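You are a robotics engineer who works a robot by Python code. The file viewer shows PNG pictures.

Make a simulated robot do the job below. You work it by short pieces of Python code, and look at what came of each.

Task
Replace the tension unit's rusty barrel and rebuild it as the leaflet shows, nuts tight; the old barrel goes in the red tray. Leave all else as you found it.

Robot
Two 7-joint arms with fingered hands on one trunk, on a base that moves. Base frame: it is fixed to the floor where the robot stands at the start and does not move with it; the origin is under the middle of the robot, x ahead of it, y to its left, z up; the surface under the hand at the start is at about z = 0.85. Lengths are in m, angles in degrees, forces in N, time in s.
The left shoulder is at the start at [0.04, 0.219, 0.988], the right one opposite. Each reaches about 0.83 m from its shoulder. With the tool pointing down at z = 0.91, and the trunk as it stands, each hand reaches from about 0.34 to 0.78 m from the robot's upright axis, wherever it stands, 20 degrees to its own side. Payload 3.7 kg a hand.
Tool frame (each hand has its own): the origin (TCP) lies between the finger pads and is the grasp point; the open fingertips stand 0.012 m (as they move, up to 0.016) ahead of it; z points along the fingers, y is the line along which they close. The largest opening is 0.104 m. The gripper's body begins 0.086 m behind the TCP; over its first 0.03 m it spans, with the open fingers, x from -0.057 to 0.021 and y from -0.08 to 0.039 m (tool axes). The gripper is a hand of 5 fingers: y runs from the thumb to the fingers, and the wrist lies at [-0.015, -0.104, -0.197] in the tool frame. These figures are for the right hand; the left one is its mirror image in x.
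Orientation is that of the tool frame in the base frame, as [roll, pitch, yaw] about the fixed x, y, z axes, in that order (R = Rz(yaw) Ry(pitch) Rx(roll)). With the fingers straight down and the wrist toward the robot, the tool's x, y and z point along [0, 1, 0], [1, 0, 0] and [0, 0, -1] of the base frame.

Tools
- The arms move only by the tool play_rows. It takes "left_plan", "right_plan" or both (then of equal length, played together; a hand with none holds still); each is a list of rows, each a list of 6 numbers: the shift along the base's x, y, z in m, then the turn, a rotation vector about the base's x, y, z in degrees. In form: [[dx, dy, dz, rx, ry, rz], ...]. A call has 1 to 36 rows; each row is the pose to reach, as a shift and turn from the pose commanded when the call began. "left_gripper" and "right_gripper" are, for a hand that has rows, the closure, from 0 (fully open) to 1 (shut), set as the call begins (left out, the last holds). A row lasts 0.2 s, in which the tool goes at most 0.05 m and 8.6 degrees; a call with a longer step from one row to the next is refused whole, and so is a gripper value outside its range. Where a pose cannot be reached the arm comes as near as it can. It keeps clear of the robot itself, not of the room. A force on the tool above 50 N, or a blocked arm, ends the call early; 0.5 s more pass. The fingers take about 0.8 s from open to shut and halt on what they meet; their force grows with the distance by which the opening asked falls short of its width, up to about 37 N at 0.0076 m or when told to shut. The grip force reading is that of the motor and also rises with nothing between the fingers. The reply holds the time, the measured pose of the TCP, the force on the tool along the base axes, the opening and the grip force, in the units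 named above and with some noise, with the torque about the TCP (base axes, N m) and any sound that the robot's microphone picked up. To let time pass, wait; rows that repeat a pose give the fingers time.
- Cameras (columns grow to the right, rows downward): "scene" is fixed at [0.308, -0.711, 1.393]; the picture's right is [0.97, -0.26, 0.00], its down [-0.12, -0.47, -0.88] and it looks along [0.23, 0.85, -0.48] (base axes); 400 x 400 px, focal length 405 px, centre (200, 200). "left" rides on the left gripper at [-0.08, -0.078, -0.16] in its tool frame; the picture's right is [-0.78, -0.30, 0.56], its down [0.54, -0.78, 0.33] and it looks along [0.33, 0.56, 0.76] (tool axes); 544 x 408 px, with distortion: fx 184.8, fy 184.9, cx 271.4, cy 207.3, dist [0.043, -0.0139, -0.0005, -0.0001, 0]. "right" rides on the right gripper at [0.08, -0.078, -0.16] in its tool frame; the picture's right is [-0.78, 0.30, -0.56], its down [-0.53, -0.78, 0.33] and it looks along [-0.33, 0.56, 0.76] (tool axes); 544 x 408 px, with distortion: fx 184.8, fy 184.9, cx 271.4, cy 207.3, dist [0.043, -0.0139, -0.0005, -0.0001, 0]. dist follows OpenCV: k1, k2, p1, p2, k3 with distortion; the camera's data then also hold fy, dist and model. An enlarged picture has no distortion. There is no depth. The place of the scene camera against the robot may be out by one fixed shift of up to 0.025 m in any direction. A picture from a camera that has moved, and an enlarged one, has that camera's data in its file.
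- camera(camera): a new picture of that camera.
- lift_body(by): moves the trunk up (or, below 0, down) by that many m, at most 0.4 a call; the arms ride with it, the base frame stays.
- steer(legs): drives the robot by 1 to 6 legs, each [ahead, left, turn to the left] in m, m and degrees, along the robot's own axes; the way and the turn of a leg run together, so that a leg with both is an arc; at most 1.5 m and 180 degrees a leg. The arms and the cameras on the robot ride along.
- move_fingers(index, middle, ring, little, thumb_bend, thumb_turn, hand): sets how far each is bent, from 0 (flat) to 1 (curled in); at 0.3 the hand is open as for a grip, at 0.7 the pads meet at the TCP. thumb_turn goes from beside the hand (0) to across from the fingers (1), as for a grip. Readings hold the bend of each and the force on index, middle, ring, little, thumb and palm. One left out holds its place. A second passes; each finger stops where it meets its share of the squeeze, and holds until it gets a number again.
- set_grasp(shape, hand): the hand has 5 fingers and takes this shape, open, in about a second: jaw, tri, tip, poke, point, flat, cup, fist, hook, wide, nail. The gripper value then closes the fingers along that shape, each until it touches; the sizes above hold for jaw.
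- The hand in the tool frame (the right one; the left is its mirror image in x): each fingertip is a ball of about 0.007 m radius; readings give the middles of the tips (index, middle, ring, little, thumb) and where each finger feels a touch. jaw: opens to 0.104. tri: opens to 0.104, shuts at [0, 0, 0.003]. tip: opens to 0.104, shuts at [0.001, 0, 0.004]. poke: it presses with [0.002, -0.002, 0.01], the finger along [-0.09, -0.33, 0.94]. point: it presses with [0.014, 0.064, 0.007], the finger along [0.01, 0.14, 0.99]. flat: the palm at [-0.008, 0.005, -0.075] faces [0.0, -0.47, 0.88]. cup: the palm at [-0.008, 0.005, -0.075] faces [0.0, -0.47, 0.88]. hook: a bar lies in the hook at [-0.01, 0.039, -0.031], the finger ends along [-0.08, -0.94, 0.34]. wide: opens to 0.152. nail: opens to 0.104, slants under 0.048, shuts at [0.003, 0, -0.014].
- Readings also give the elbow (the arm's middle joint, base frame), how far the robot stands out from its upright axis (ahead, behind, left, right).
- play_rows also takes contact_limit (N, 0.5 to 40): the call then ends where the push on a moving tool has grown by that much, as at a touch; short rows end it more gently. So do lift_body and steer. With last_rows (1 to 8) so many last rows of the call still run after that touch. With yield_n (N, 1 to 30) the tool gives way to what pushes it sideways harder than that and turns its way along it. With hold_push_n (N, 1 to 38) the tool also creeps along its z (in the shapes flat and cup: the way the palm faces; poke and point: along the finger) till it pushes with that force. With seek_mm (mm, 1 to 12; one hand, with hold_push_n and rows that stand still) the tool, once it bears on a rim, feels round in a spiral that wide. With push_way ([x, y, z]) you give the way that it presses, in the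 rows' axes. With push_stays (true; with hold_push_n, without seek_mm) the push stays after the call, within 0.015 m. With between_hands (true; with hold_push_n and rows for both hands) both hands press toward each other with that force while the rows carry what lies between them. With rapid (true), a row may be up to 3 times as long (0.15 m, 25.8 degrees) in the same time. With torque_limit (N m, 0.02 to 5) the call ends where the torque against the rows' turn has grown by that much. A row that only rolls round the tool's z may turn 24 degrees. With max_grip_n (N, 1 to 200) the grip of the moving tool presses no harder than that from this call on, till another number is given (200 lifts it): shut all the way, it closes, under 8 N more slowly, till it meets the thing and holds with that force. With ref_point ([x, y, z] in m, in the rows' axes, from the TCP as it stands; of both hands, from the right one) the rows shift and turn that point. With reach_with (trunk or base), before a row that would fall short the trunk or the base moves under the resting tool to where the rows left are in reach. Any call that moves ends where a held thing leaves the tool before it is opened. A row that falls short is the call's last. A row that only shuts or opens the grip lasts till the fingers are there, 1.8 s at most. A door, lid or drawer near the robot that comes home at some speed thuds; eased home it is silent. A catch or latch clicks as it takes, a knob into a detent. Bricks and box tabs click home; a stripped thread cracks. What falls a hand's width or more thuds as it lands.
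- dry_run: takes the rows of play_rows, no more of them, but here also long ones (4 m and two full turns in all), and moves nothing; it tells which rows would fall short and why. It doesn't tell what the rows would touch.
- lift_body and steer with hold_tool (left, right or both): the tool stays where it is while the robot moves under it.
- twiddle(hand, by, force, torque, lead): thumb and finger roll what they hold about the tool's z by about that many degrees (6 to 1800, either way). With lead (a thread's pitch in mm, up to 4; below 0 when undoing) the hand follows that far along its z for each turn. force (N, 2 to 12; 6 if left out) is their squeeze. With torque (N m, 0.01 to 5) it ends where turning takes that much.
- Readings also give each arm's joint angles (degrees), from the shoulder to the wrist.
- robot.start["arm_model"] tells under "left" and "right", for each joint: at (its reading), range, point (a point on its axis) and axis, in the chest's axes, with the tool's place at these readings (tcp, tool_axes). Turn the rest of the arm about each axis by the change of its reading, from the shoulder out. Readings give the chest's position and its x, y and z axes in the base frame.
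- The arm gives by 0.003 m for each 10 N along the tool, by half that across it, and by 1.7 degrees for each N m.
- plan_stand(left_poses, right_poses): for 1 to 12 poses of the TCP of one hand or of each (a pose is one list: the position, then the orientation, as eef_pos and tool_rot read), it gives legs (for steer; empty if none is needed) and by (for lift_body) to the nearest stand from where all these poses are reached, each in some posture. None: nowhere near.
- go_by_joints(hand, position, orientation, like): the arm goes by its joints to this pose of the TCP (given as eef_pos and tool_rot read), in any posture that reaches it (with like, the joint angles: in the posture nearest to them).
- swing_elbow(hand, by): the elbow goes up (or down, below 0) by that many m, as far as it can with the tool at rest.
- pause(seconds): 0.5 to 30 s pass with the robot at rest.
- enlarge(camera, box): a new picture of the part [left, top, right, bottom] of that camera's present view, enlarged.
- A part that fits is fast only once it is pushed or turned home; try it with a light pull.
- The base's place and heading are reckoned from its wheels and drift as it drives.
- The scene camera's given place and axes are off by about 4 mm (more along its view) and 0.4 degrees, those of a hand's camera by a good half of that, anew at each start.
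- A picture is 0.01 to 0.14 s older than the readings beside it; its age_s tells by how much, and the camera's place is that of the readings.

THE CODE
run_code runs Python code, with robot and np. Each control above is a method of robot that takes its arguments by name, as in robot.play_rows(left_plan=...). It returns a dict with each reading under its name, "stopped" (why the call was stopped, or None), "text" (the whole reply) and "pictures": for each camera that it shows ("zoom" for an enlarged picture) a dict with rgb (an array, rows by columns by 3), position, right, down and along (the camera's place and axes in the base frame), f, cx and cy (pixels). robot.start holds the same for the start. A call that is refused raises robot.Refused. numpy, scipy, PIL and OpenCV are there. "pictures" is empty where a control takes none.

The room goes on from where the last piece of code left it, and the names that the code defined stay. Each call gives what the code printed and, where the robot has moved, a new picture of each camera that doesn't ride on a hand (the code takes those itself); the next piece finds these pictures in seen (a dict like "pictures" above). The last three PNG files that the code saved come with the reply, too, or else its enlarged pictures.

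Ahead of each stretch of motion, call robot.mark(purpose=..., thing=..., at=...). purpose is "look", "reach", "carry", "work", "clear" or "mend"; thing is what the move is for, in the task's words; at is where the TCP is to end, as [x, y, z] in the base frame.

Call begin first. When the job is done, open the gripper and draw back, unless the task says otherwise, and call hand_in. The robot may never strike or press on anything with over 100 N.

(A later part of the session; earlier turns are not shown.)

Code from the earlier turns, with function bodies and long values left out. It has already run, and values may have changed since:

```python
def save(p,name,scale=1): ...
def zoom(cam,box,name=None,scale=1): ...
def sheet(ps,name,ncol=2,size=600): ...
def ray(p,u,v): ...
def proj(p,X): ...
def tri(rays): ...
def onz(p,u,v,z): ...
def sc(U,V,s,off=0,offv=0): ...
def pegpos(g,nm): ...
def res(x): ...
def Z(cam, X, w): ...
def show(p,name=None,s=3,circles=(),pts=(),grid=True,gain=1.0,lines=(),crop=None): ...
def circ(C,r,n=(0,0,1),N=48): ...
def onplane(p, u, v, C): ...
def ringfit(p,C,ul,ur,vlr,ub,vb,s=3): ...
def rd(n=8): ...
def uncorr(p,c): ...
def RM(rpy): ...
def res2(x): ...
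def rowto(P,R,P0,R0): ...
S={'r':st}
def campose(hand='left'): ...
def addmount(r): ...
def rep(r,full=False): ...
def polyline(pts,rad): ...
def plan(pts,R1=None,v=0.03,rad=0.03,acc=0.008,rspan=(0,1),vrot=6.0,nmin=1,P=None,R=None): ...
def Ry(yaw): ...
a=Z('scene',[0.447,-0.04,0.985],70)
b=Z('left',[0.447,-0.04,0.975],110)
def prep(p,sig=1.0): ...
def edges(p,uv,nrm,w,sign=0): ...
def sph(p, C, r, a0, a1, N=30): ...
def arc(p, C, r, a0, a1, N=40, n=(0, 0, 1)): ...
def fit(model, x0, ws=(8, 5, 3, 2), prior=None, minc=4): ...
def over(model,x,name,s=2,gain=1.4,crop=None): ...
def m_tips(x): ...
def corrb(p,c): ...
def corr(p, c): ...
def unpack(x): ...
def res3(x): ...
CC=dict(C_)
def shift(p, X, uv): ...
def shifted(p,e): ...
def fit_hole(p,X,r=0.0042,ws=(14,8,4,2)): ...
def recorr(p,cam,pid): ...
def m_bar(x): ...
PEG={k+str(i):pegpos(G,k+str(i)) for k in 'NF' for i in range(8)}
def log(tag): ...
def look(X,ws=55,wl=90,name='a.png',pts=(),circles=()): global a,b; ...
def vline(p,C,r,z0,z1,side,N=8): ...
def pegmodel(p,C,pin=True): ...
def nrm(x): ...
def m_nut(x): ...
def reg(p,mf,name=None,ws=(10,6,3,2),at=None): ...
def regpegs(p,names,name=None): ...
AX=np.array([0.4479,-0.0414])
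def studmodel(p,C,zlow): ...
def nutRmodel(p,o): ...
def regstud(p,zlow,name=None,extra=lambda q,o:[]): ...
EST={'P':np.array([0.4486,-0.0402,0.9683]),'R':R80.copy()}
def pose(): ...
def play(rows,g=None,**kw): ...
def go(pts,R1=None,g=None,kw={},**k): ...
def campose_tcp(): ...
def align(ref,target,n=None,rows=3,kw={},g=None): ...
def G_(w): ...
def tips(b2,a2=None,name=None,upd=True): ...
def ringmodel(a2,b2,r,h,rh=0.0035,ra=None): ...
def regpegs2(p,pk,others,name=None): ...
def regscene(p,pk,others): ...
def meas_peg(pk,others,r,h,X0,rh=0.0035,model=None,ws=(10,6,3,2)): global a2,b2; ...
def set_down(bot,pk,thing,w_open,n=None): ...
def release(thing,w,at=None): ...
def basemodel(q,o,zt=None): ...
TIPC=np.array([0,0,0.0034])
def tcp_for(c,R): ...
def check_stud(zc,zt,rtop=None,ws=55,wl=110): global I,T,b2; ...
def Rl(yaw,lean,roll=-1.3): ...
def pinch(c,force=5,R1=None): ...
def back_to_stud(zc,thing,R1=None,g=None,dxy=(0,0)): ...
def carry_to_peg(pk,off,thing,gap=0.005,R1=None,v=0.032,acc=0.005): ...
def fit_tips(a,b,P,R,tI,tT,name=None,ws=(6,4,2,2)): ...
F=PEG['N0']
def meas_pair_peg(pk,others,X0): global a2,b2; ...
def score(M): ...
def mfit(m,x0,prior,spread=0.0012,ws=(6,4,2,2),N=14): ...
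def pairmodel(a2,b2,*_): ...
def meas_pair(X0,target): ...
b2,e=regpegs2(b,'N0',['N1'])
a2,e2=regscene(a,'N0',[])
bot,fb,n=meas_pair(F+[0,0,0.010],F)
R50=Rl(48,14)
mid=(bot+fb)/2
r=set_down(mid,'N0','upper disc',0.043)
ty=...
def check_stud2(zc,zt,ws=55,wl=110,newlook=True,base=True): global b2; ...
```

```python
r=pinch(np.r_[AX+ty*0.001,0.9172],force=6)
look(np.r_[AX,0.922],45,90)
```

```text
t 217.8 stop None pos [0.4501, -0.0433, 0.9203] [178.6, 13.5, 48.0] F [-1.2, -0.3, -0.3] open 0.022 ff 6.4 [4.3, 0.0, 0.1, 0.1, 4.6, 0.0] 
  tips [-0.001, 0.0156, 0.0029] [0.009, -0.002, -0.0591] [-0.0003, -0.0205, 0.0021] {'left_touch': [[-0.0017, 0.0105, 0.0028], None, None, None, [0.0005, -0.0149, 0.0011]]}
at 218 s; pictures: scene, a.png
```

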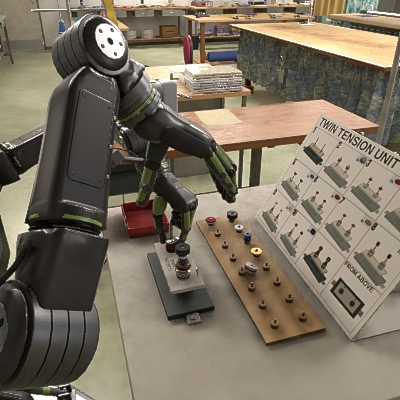

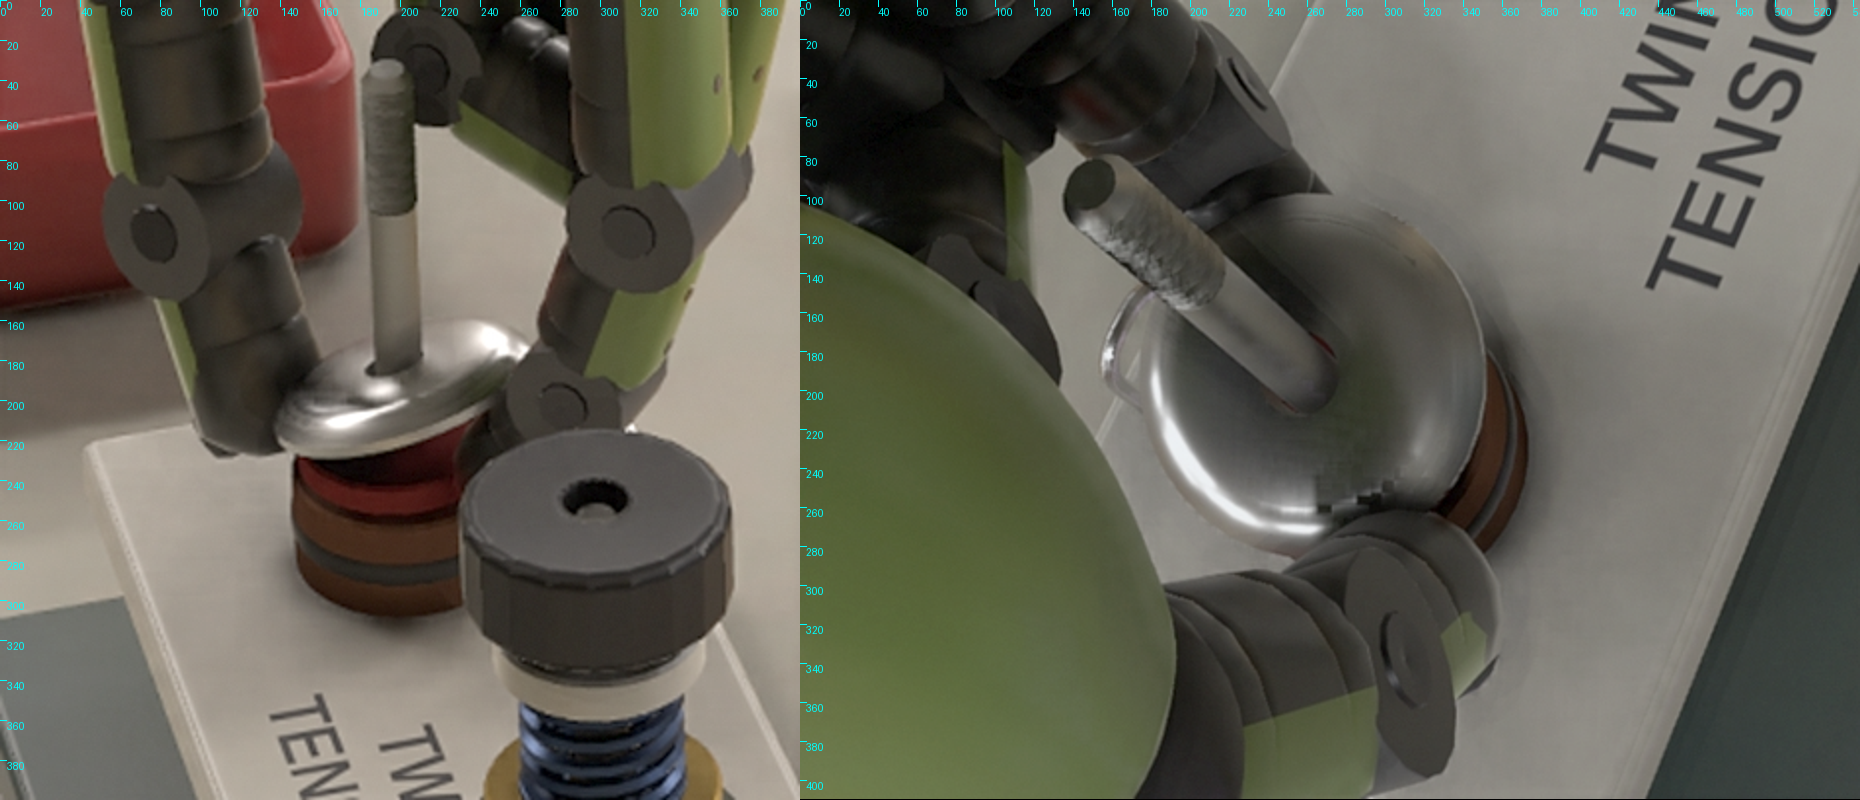

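```python
robot.mark(purpose='mend',thing='lower disc',at=list(map(float,tcp_for(np.r_[AX,0.919],R50))))
play([[0,0,0,0,0,0],[0,0,0,0,0,0],[0,0,0.0008,0,0,0],[0,0,0.0017,0,0,0],[0,0,0.0017,0,0,0]],g=G_(0.042))
check_stud2(0.922,0.921)
```

```text
t 219.8 stop None pos [0.4503, -0.0432, 0.9229] [178.6, 13.5, 48.0] F [-0.7, -0.3, 0.1] open 0.0431 ff 0.0 [0.0, 0.0, 0.0, 0.0, 0.0, 0.0] 
  tips [0.0002, 0.0281, 0.003] [0.009, -0.0023, -0.0475] [0.0001, -0.0295, 0.0022] {}
reg [-0.0007  0.0008 -0.0004]
scores [np.float64(5.96), np.float64(5.96), np.float64(5.95), np.float64(5.95), np.float64(5.95)]
vision [ 0.4487 -0.0427  0.9222] [-0.  0.] est [ 0.4491 -0.0414  0.9222] read [ 0.4503 -0.0432  0.9229] cam [ 0.4497 -0.0429  0.9223] 
-> pinch centre [ 0.4486 -0.0432  0.919 ] from axis, tool x/y mm [-0.8902  1.6865]
at 220 s; pictures: scene, b.png, a.png
```

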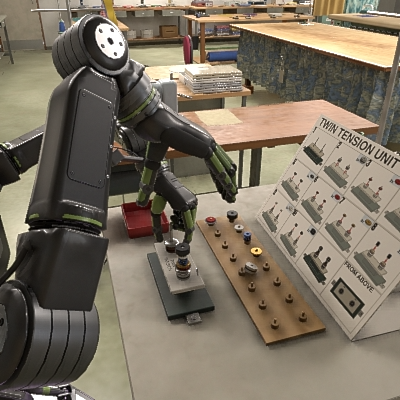

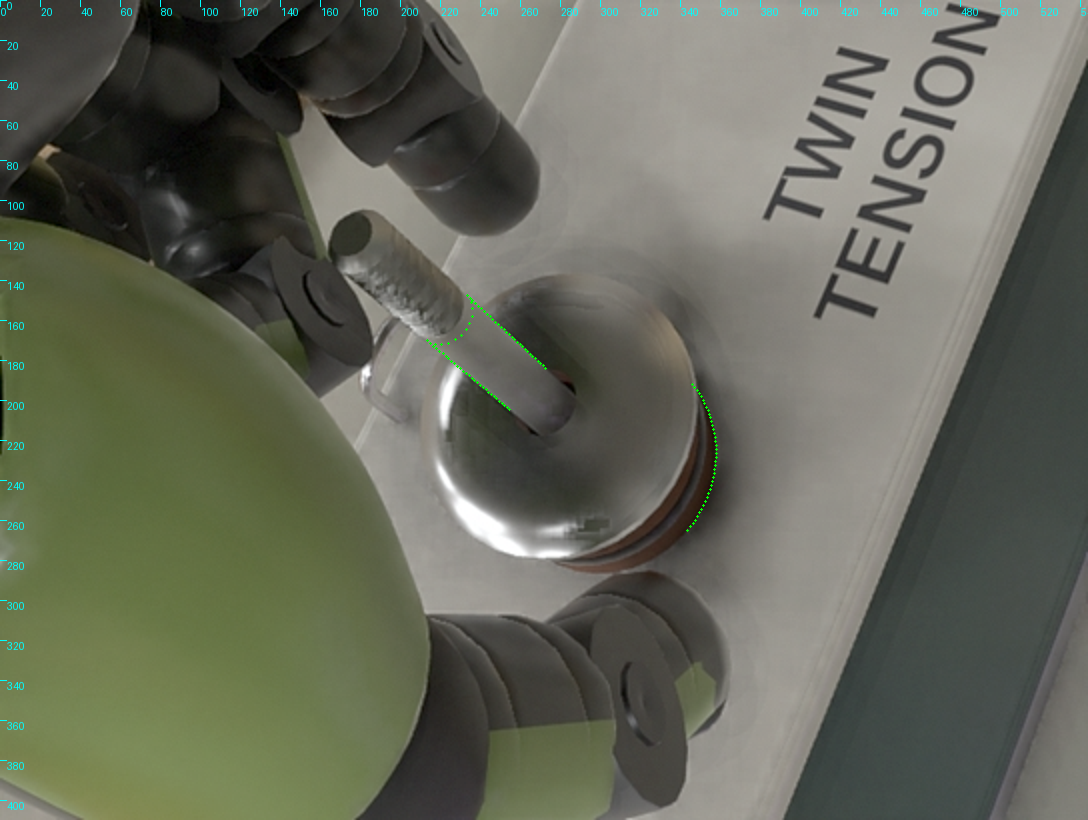

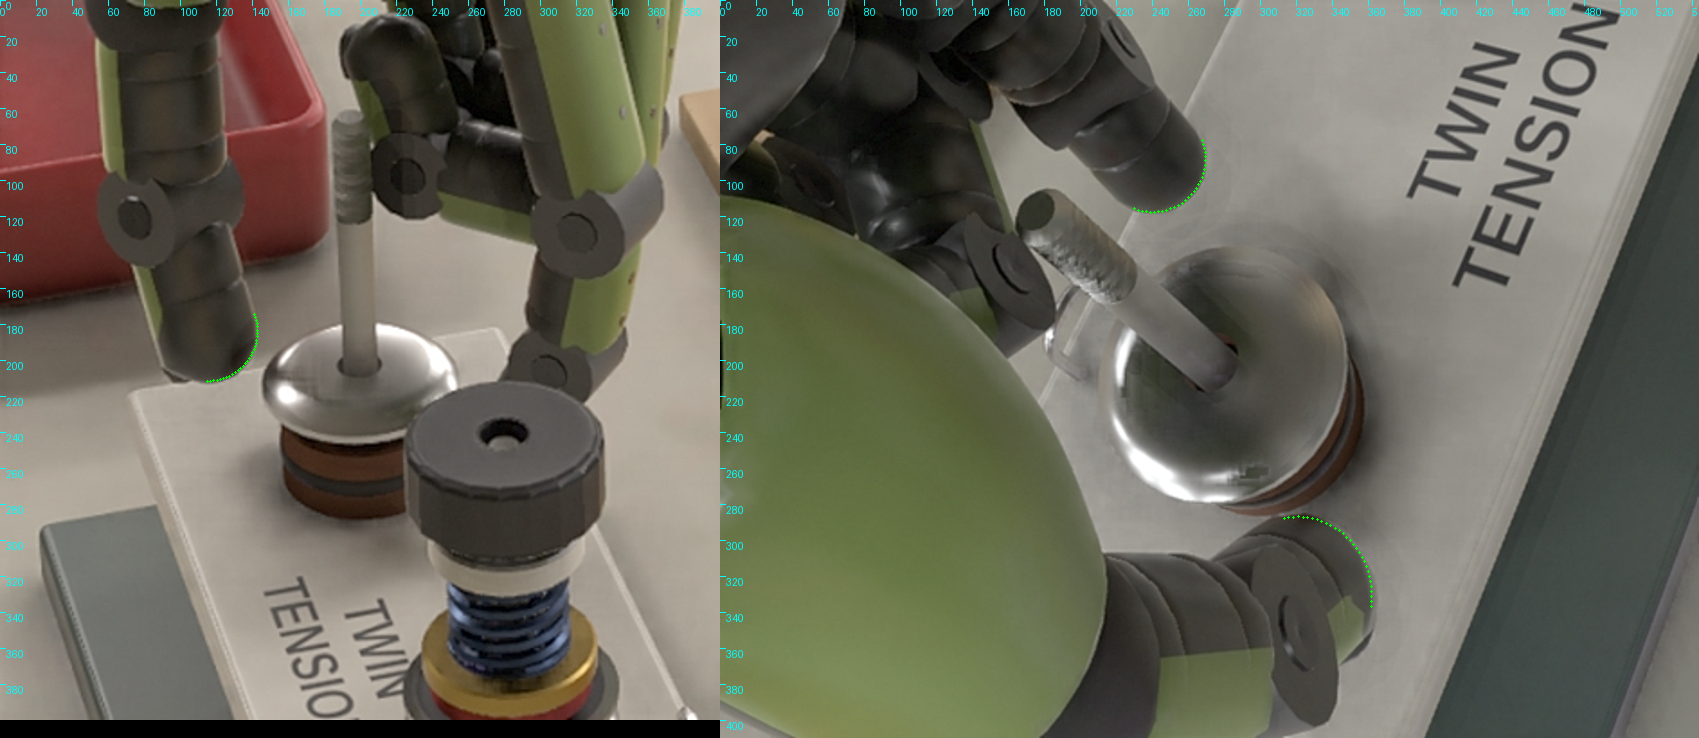

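```python
tx=np.array([-ty[1],ty[0]])
r=pinch(np.r_[AX+ty*0.0012-tx*0.0002,0.9189],force=6)
look(np.r_[AX,0.922],45,90)
```

```text
t 222.1 stop None pos [0.4491, -0.0421, 0.921] [178.6, 13.5, 48.0] F [-0.7, -0.3, 0.0] open 0.0261 ff 5.8 [5.2, 0.1, 0.0, 0.0, 5.2, 0.0] 
  tips [0.0005, 0.0194, 0.0035] [0.0077, -0.0033, -0.0578] [-0.0001, -0.0208, 0.0022] {'left_touch': [[0.0003, 0.0136, 0.0038], None, None, None, [0.0003, -0.0144, 0.0028]]}
at 222 s; pictures: scene, a.png
```

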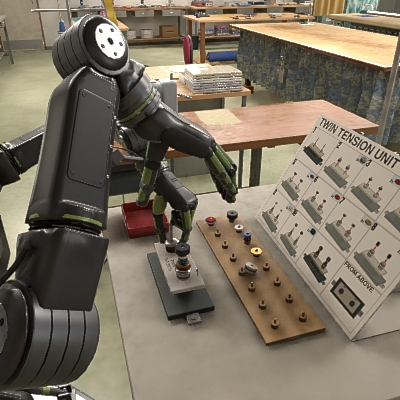

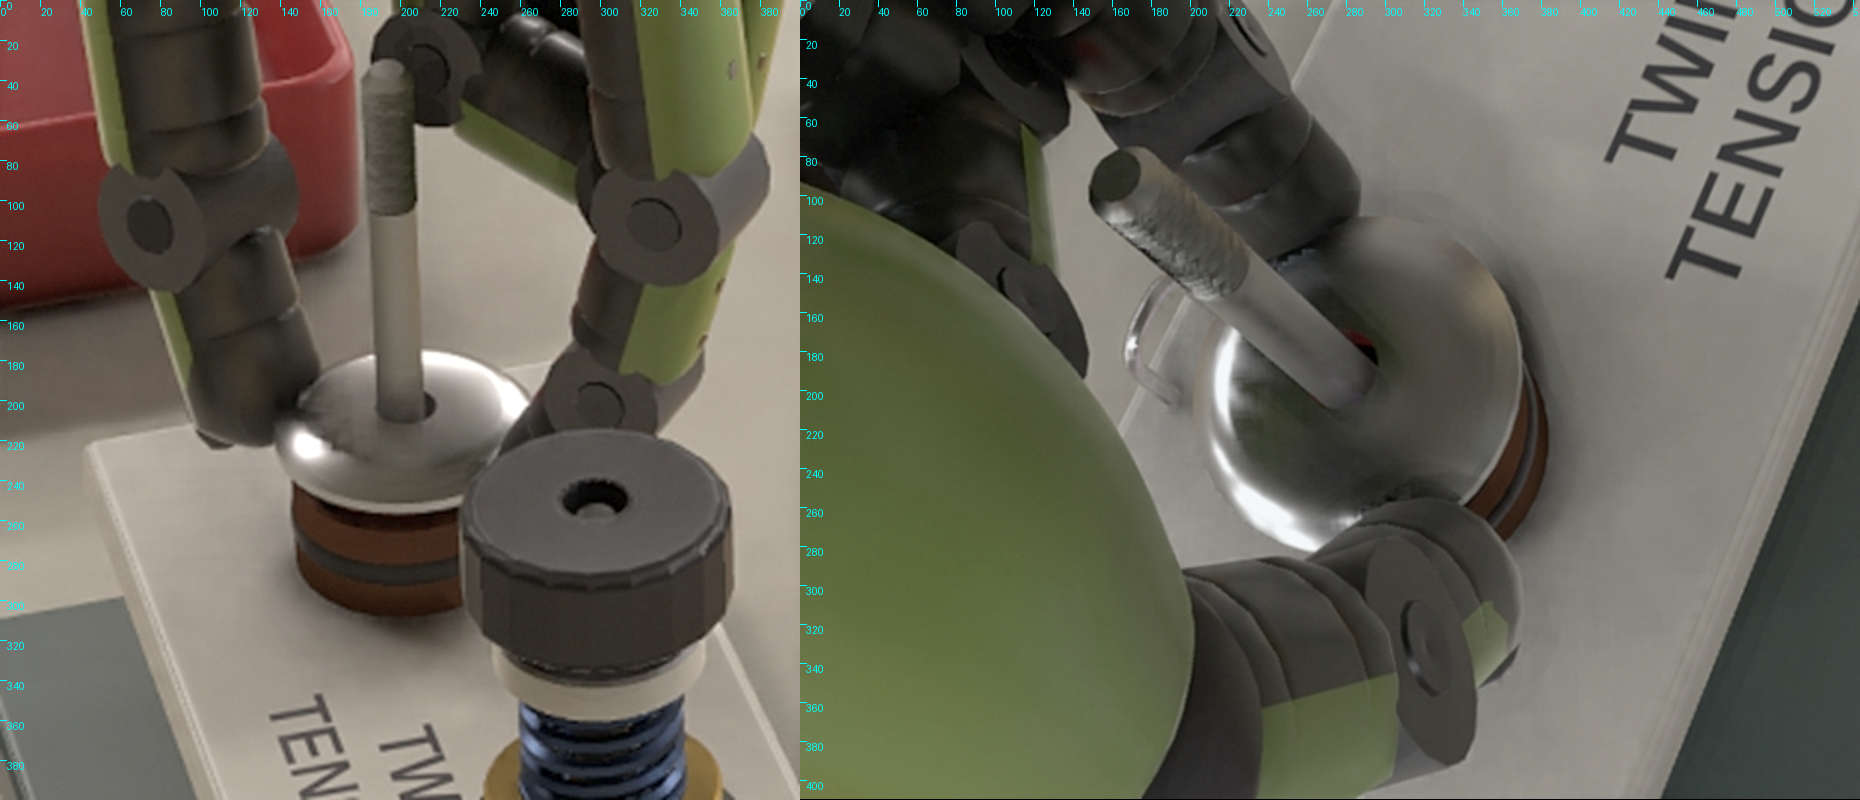

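```python
robot.mark(purpose='carry',thing='lower disc',at=[float(PEG['N1'][0]),float(PEG['N1'][1]),0.874])
def slow_lift(h,dxy=(0,0),lim=2.0):
    zs=[0.002]+list(np.linspace(0.006,h,int(np.ceil((h-0.006)/0.0042))+1))
    return play([[dxy[0],dxy[1],z,0,0,0] for z in zs],contact_limit=lim)
r=slow_lift(0.038,-ty*0.0006)
look(np.r_[AX,EST['P'][2]-0.003],45,90)
```

```text
t 224.6 stop None pos [0.45, -0.0418, 0.9606] [178.6, 13.5, 48.0] F [-1.0, 0.1, -0.2] open 0.0261 ff 6.3 [5.3, 0.0, 0.0, 0.0, 5.3, 0.1] 
  tips [0.0005, 0.0194, 0.0035] [0.0078, -0.0018, -0.0591] [-0.0001, -0.0208, 0.0022] {'left_touch': [[-0.0008, 0.0144, 0.004], None, None, None, [0.0001, -0.0152, 0.003]]}
at 225 s; pictures: scene, a.png
```

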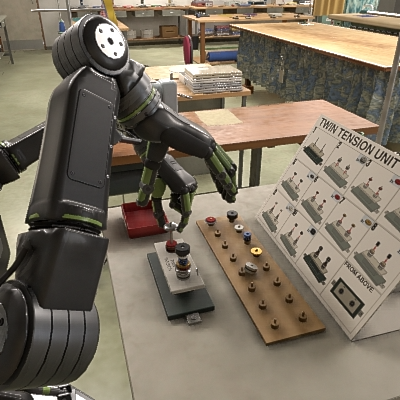

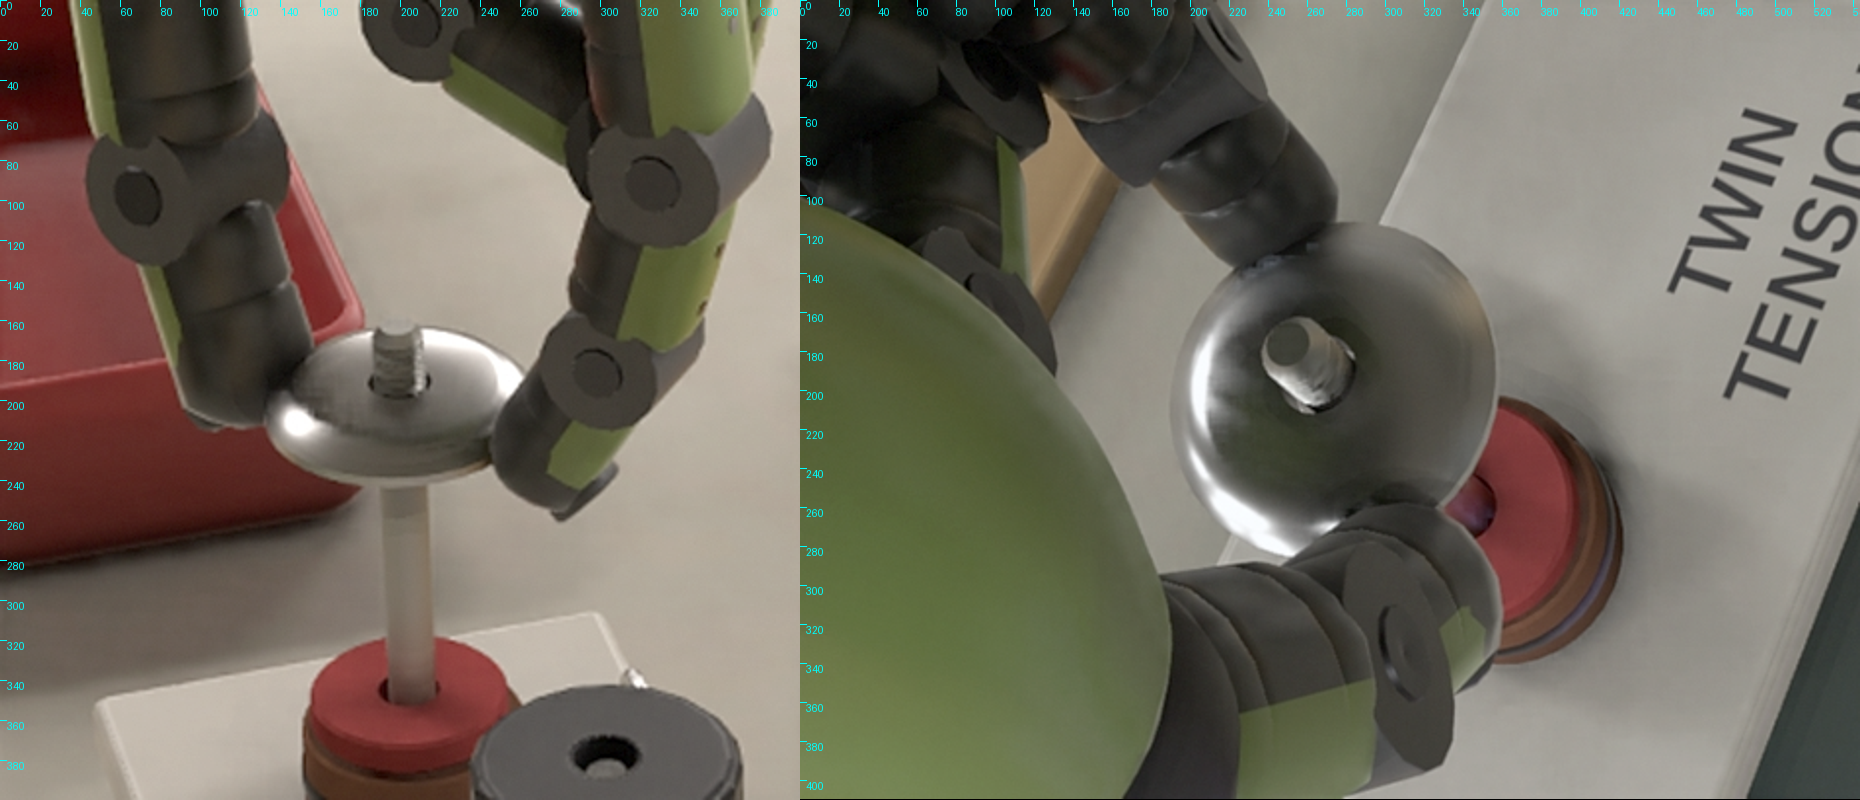

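```python
off=np.r_[AX,0.9169+0.038]-EST['P']; print(off)
r=carry_to_peg('N1',off,'lower disc',v=0.028,acc=0.004); F=PEG['N1']
look(F+[0,0,0.006],45,140,pts=[EST['P']+off+[0,0,0.004]]+list(PEG.values()))
```

```text
[-0.0008 -0.0001 -0.0053]
t 226.1 stop stopped in row 6 (left hand): the held thing left the tool; the commanded pose is now the measured one pos [0.4568, -0.0362, 0.9886] [178.6, 13.5, 48.0] F [-0.8, -0.3, -0.1] open 0.01 ff 0.1 [0.0, 0.0, 0.0, 0.0, 0.1, 0.0] 
  tips [-0.0005, 0.0122, 0.0051] [0.0096, -0.0034, -0.0467] [0.0008, -0.0124, 0.0029] {}
at 226 s; pictures: scene, a.png
```

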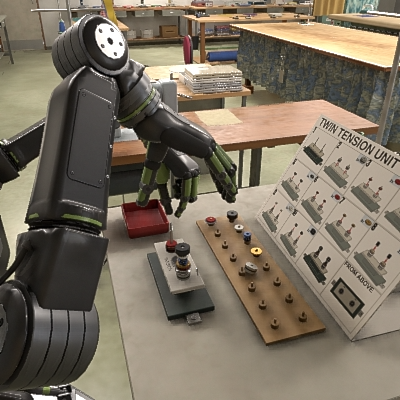

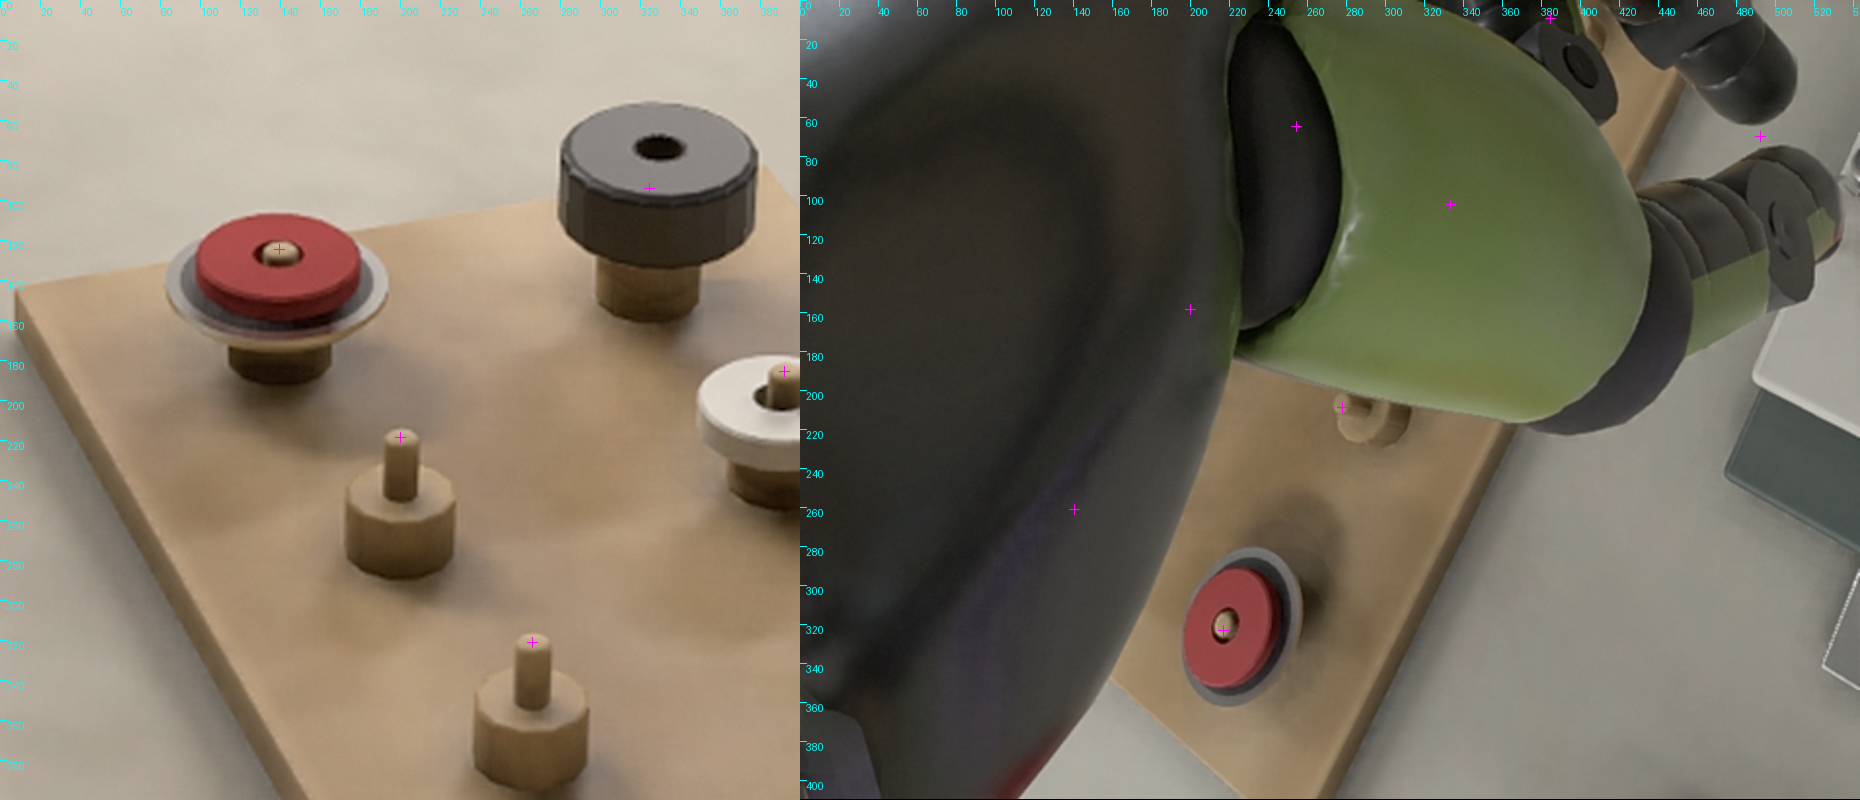

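```python
print(S['r']['text'].split('chest axes')[1])
save(zoom('scene',[110,180,270,340]),'a.png',2.5)
save(robot.camera(camera='left')['pictures']['left'],'b.png',2)
save(robot.camera(camera='right')['pictures']['right'],'c.png',2)
```

```text
: [[1.0, 0.0, -0.0012], [0.0, 1.0, 0.001], [0.0012, -0.001, 1.0]]
stopped in row 6 (left hand): the held thing left the tool; the commanded pose is now the measured one
at 226 s; pictures: a.png, b.png, c.png
```

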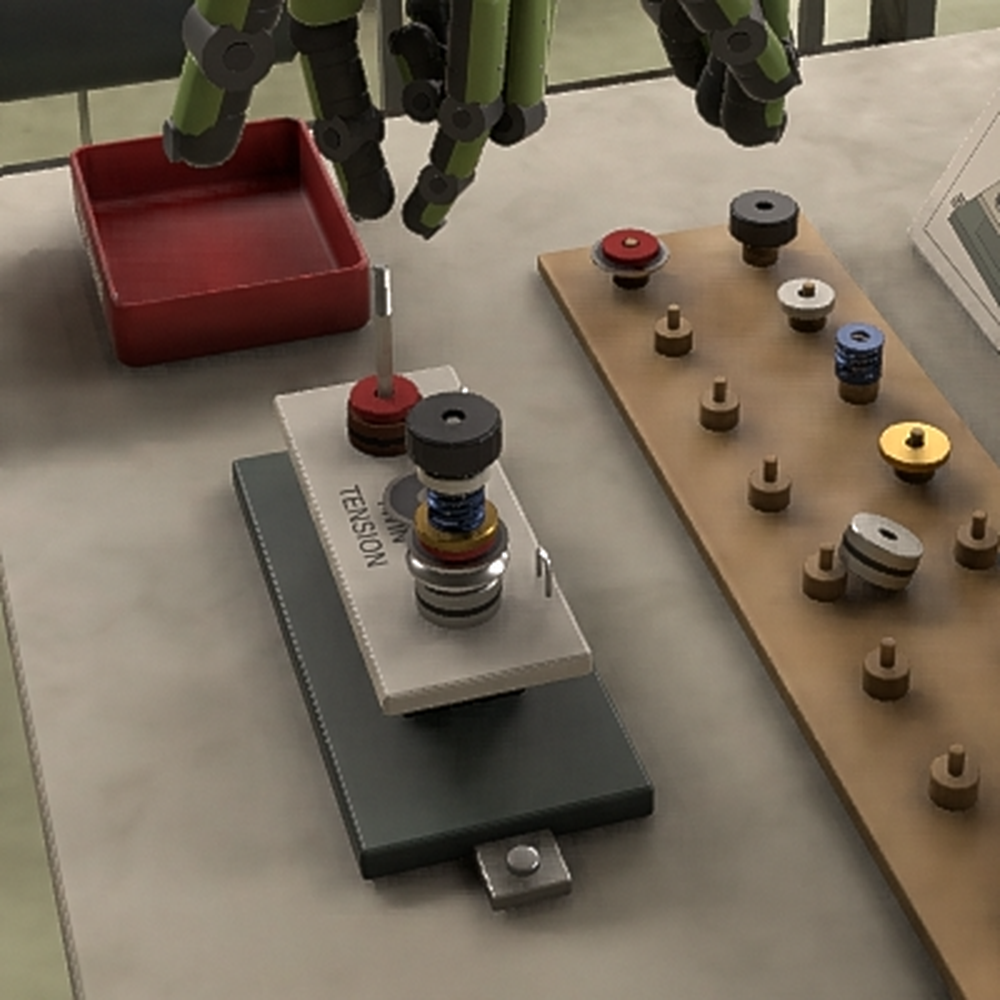

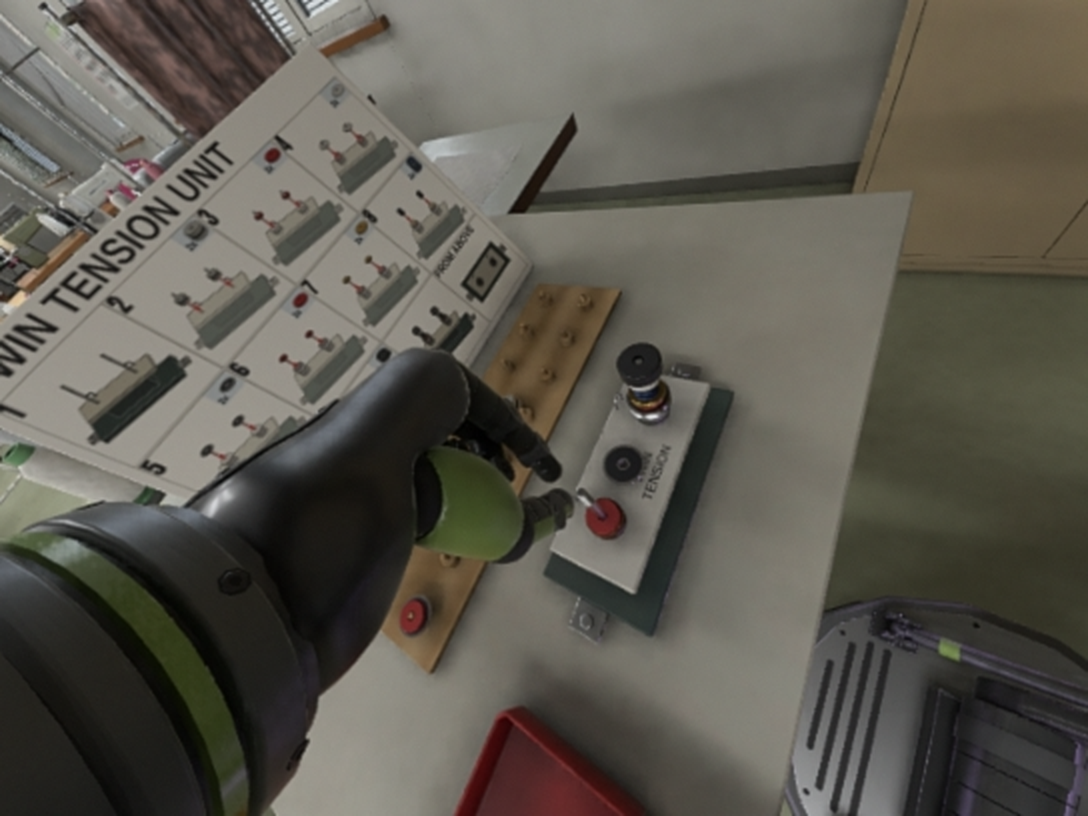

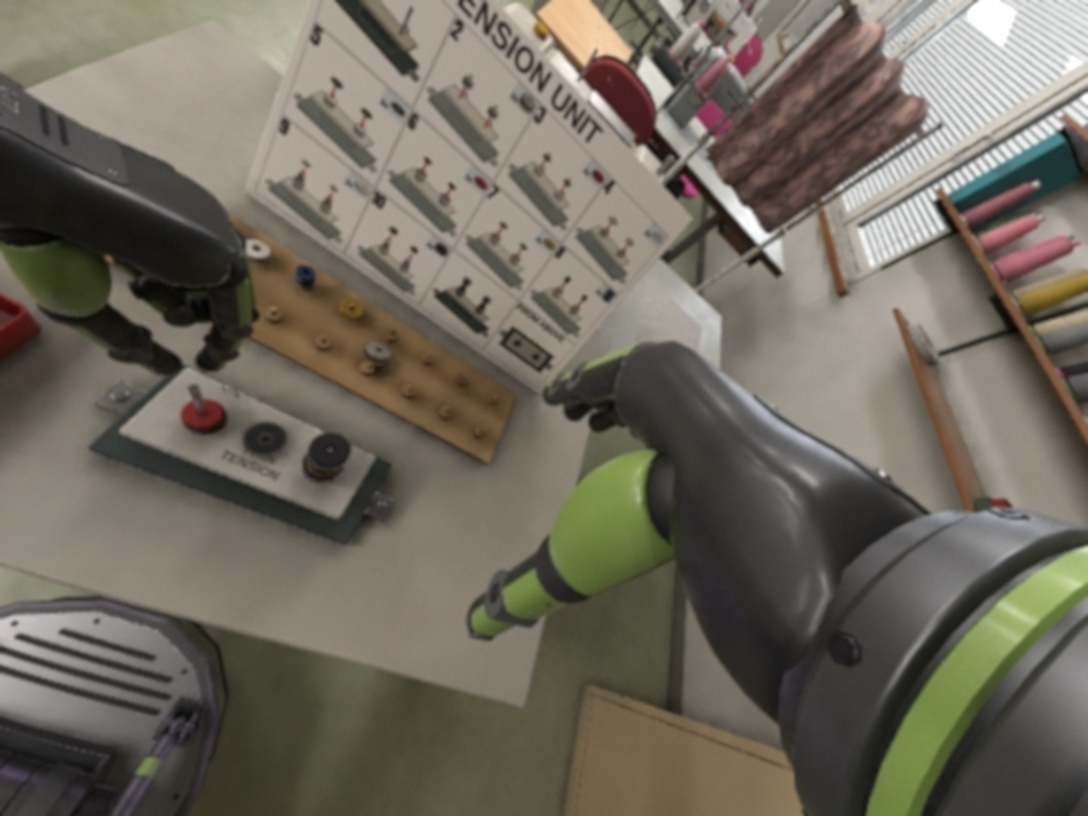

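```python
print(EST)
D0=np.array([0.453,-0.085,0.9048])
b=Z('left',D0,70); c=Z('right',D0,70); a=Z('scene',D0,40)
sheet([show(q,None,1.5,gain=1.3,circles=[(D0,0.0155)]) for q in (b,c)]+[show(a,None,1.5,gain=1.3,circles=[(D0,0.0155)])],'a.png',2,816)
pr_=corr(robot.camera(camera='right')['pictures']['right'],CC['right'])
print('table edge',onz(pr_,0,283,0.8505),onz(pr_,262,352,0.8505),onz(pr_,105,11,0.8505))
P,R=pose()
for psi,lam,z in ((20,-85,0.921),(0,-85,0.921),(40,-85,0.921),(-20,-85,0.921),(90,95,0.96),(110,95,0.96),(70,95,0.96),(130,95,0.96)):
    R1=Rl(psi,lam,0); X=np.r_[AX,z]
    mid=Rl(psi,lam/2,0)
    print(psi,lam,robot.dry_run(left_plan=[rowto(X+[0,0,0.07],mid,P,R),rowto(X+[0,0,0.07],R1,P,R),rowto(X,R1,P,R)])['text'])
```

```text
{'P': array([ 0.457 , -0.0364,  0.9888]), 'R': array([[ 0.6533,  0.743 , -0.1455],
       [ 0.7174, -0.669 , -0.1945],
       [-0.2419,  0.0227, -0.97  ]])}
table edge [ 0.3154 -0.0041  0.8505] [ 0.3384 -0.4431  0.8505] [0.8864 0.2791 0.8505]
20 -85 every row is in reach
left fingertips at the last pose, as now bent (base frame): [[0.455, -0.048, 0.918], [0.404, -0.053, 0.932], [0.395, -0.052, 0.949], [0.39, -0.052, 0.96], [0.447, -0.03, 0.919]]
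0 -85 every row is in reach
left fingertips at the last pose, as now bent (base frame): [[0.452, -0.05, 0.918], [0.402, -0.037, 0.932], [0.394, -0.033, 0.949], [0.39, -0.031, 0.96], [0.451, -0.031, 0.919]]
40 -85 every row is in reach
left fingertips at the last pose, as now bent (base frame): [[0.457, -0.045, 0.918], [0.411, -0.068, 0.932], [0.402, -0.07, 0.949], [0.398, -0.071, 0.96], [0.444, -0.031, 0.919]]
-20 -85 every row is in reach
left fingertips at the last pose, as now bent (base frame): [[0.449, -0.05, 0.918], [0.406, -0.022, 0.932], [0.4, -0.015, 0.949], [0.397, -0.012, 0.96], [0.454, -0.032, 0.919]]
90 95 every row is in reach
left fingertips at the last pose, as now bent (base frame): [[0.457, -0.045, 0.96], [0.445, 0.005, 0.946], [0.441, 0.013, 0.929], [0.439, 0.017, 0.918], [0.438, -0.044, 0.959]]
110 95 every row is in reach
left fingertips at the last pose, as now bent (base frame): [[0.458, -0.041, 0.96], [0.429, 0.002, 0.946], [0.423, 0.007, 0.929], [0.419, 0.011, 0.918], [0.44, -0.047, 0.959]]
70 95 every row is in reach
left fingertips at the last pose, as now bent (base frame): [[0.455, -0.047, 0.96], [0.461, 0.004, 0.946], [0.46, 0.012, 0.929], [0.459, 0.017, 0.918], [0.438, -0.04, 0.959]]
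130 95 every row is in reach
left fingertips at the last pose, as now bent (base frame): [[0.457, -0.038, 0.96], [0.416, -0.007, 0.946], [0.408, -0.004, 0.929], [0.404, -0.002, 0.918], [0.442, -0.049, 0.959]]
at 226 s; pictures: scene, a.png
```

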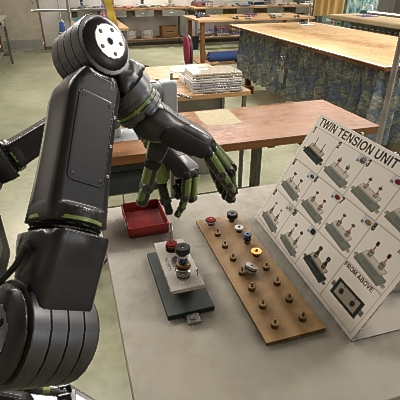

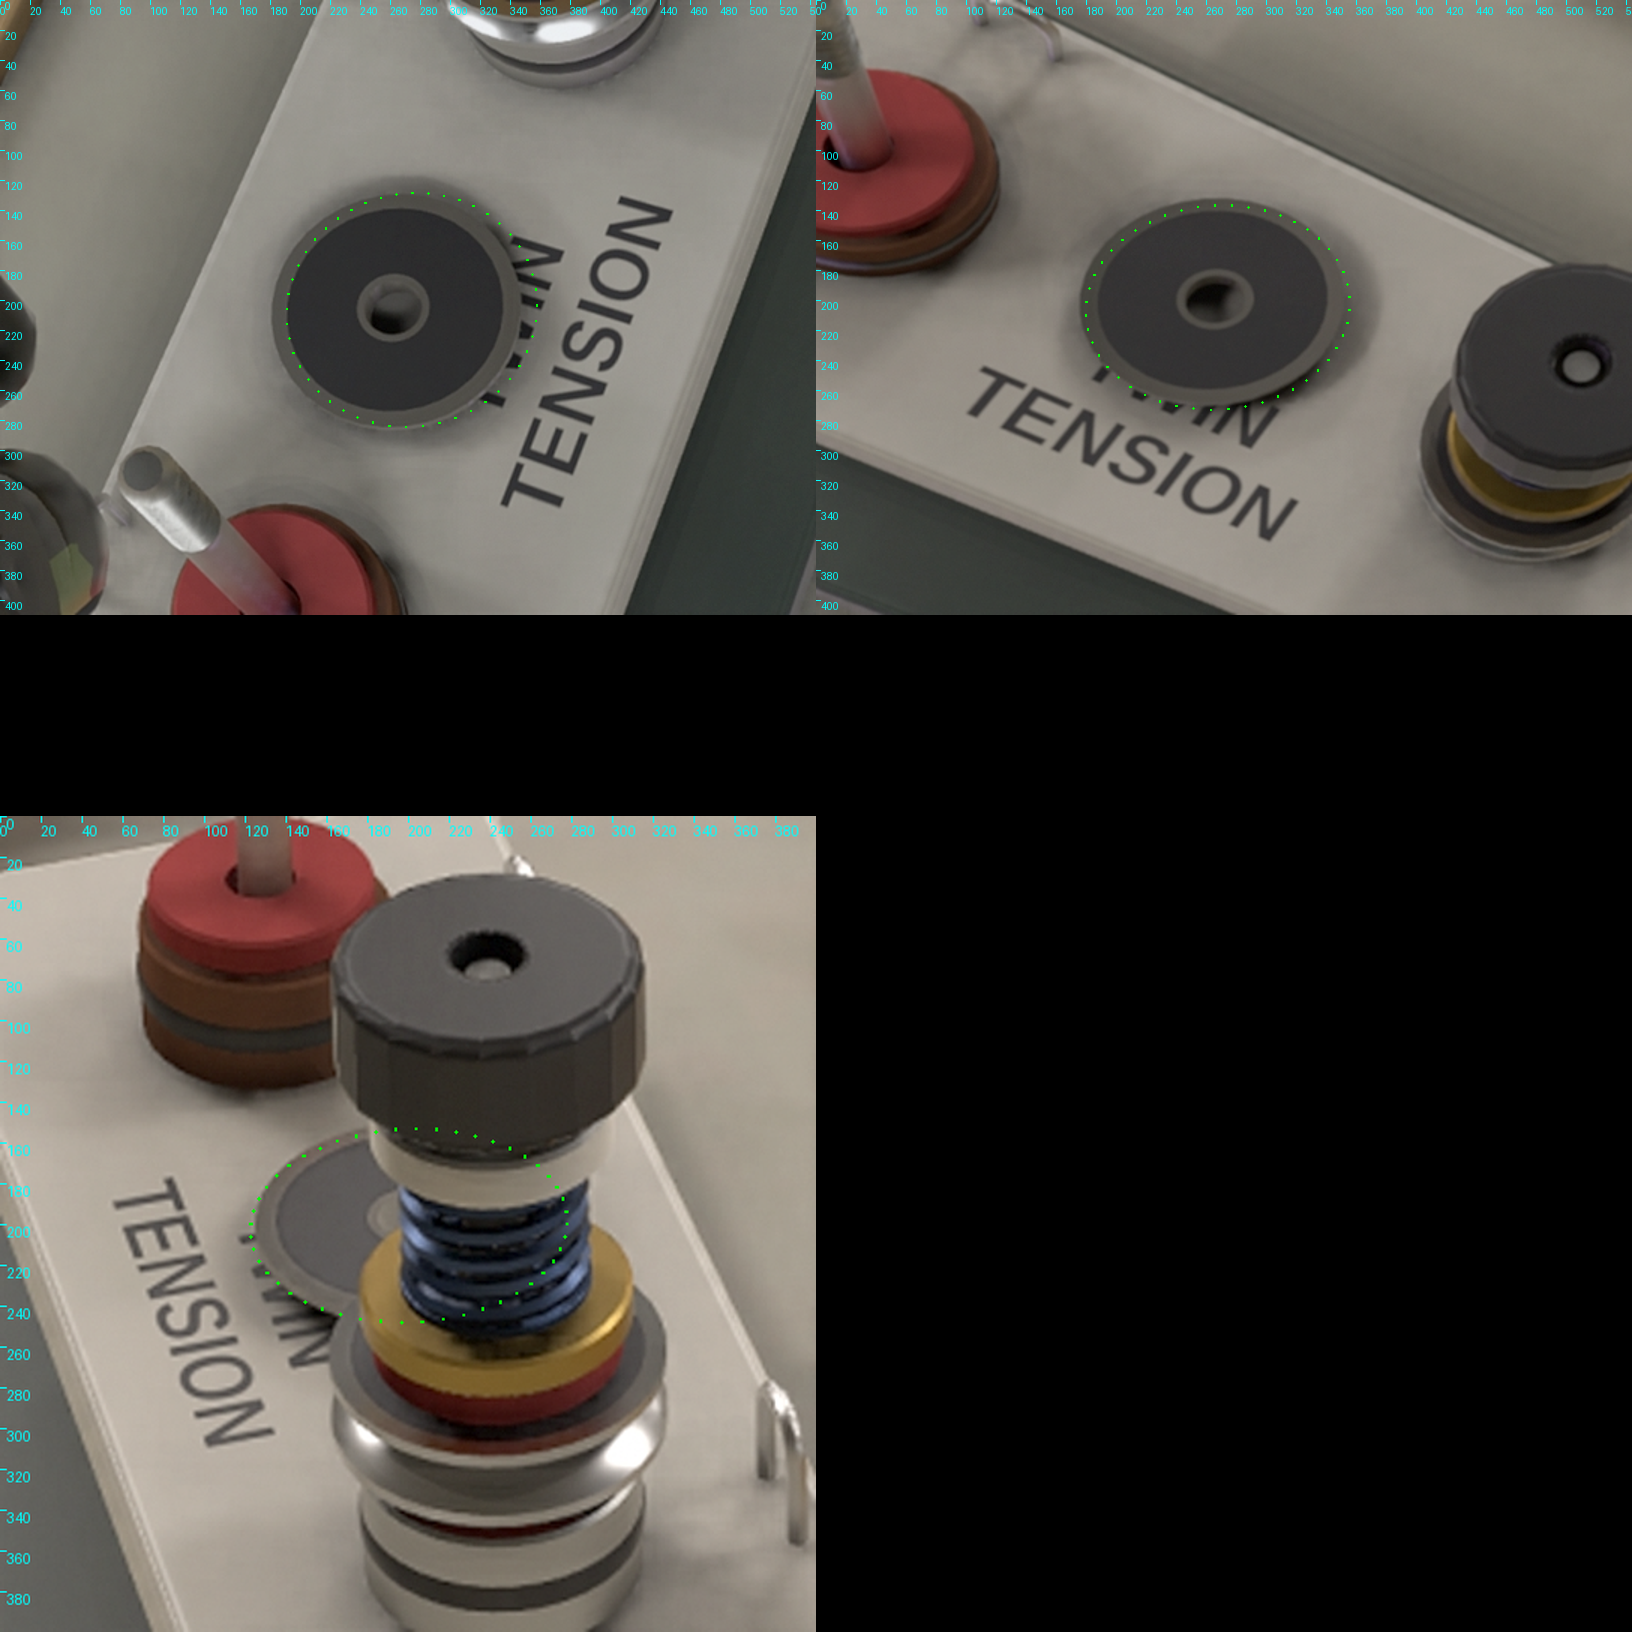

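```python
EST['R']=R50.copy()
robot.mark(purpose='reach',thing='lower felt',at=[float(AX[0]),float(AX[1]),0.918])
rep(robot.set_grasp(shape='nail',hand='left'))
R50n=Rl(48,12,0)
go([[*AX,0.975],[*(AX+tx*0.001),0.945]],R50n,g=G_(0.034),acc=0.004,rad=0.02)
print(S['r']['left_bend'],S['r']['left_fingertips'])
look(np.r_[AX,0.94],55,110)
```

```text
t 227.2 stop None pos [0.4568, -0.0366, 0.989] [178.6, 13.5, 48.0] F [0.6, 0.3, -0.3] open 0.0891 ff 0.0 [0.1, 0.0, 0.1, 0.0, 0.0, 0.0] 
  tips [0.0003, 0.0556, 0.0032] [0.0096, -0.0034, -0.0467] [-0.0007, -0.0552, 0.0024] {}
t 229.5 stop None pos [0.4498, -0.0405, 0.9435] [179.8, 11.7, 48.2] F [-0.6, -0.3, -0.6] open 0.0349 ff 0.1 [0.1, 0.0, 0.1, 0.0, 0.0, 0.1] 
  tips [-0.0013, 0.0243, -0.0136] [0.0073, -0.0049, -0.0474] [-0.0004, -0.0251, -0.0147] {}
[0.68, 0.93, 0.95, 0.97, 0.5, 1.0] [[-0.0013, 0.0243, -0.0136], [0.0073, -0.0049, -0.0474], [0.0252, -0.0069, -0.0554], [0.0368, -0.0083, -0.0623], [-0.0004, -0.0251, -0.0147]]
at 230 s; pictures: scene, a.png
```

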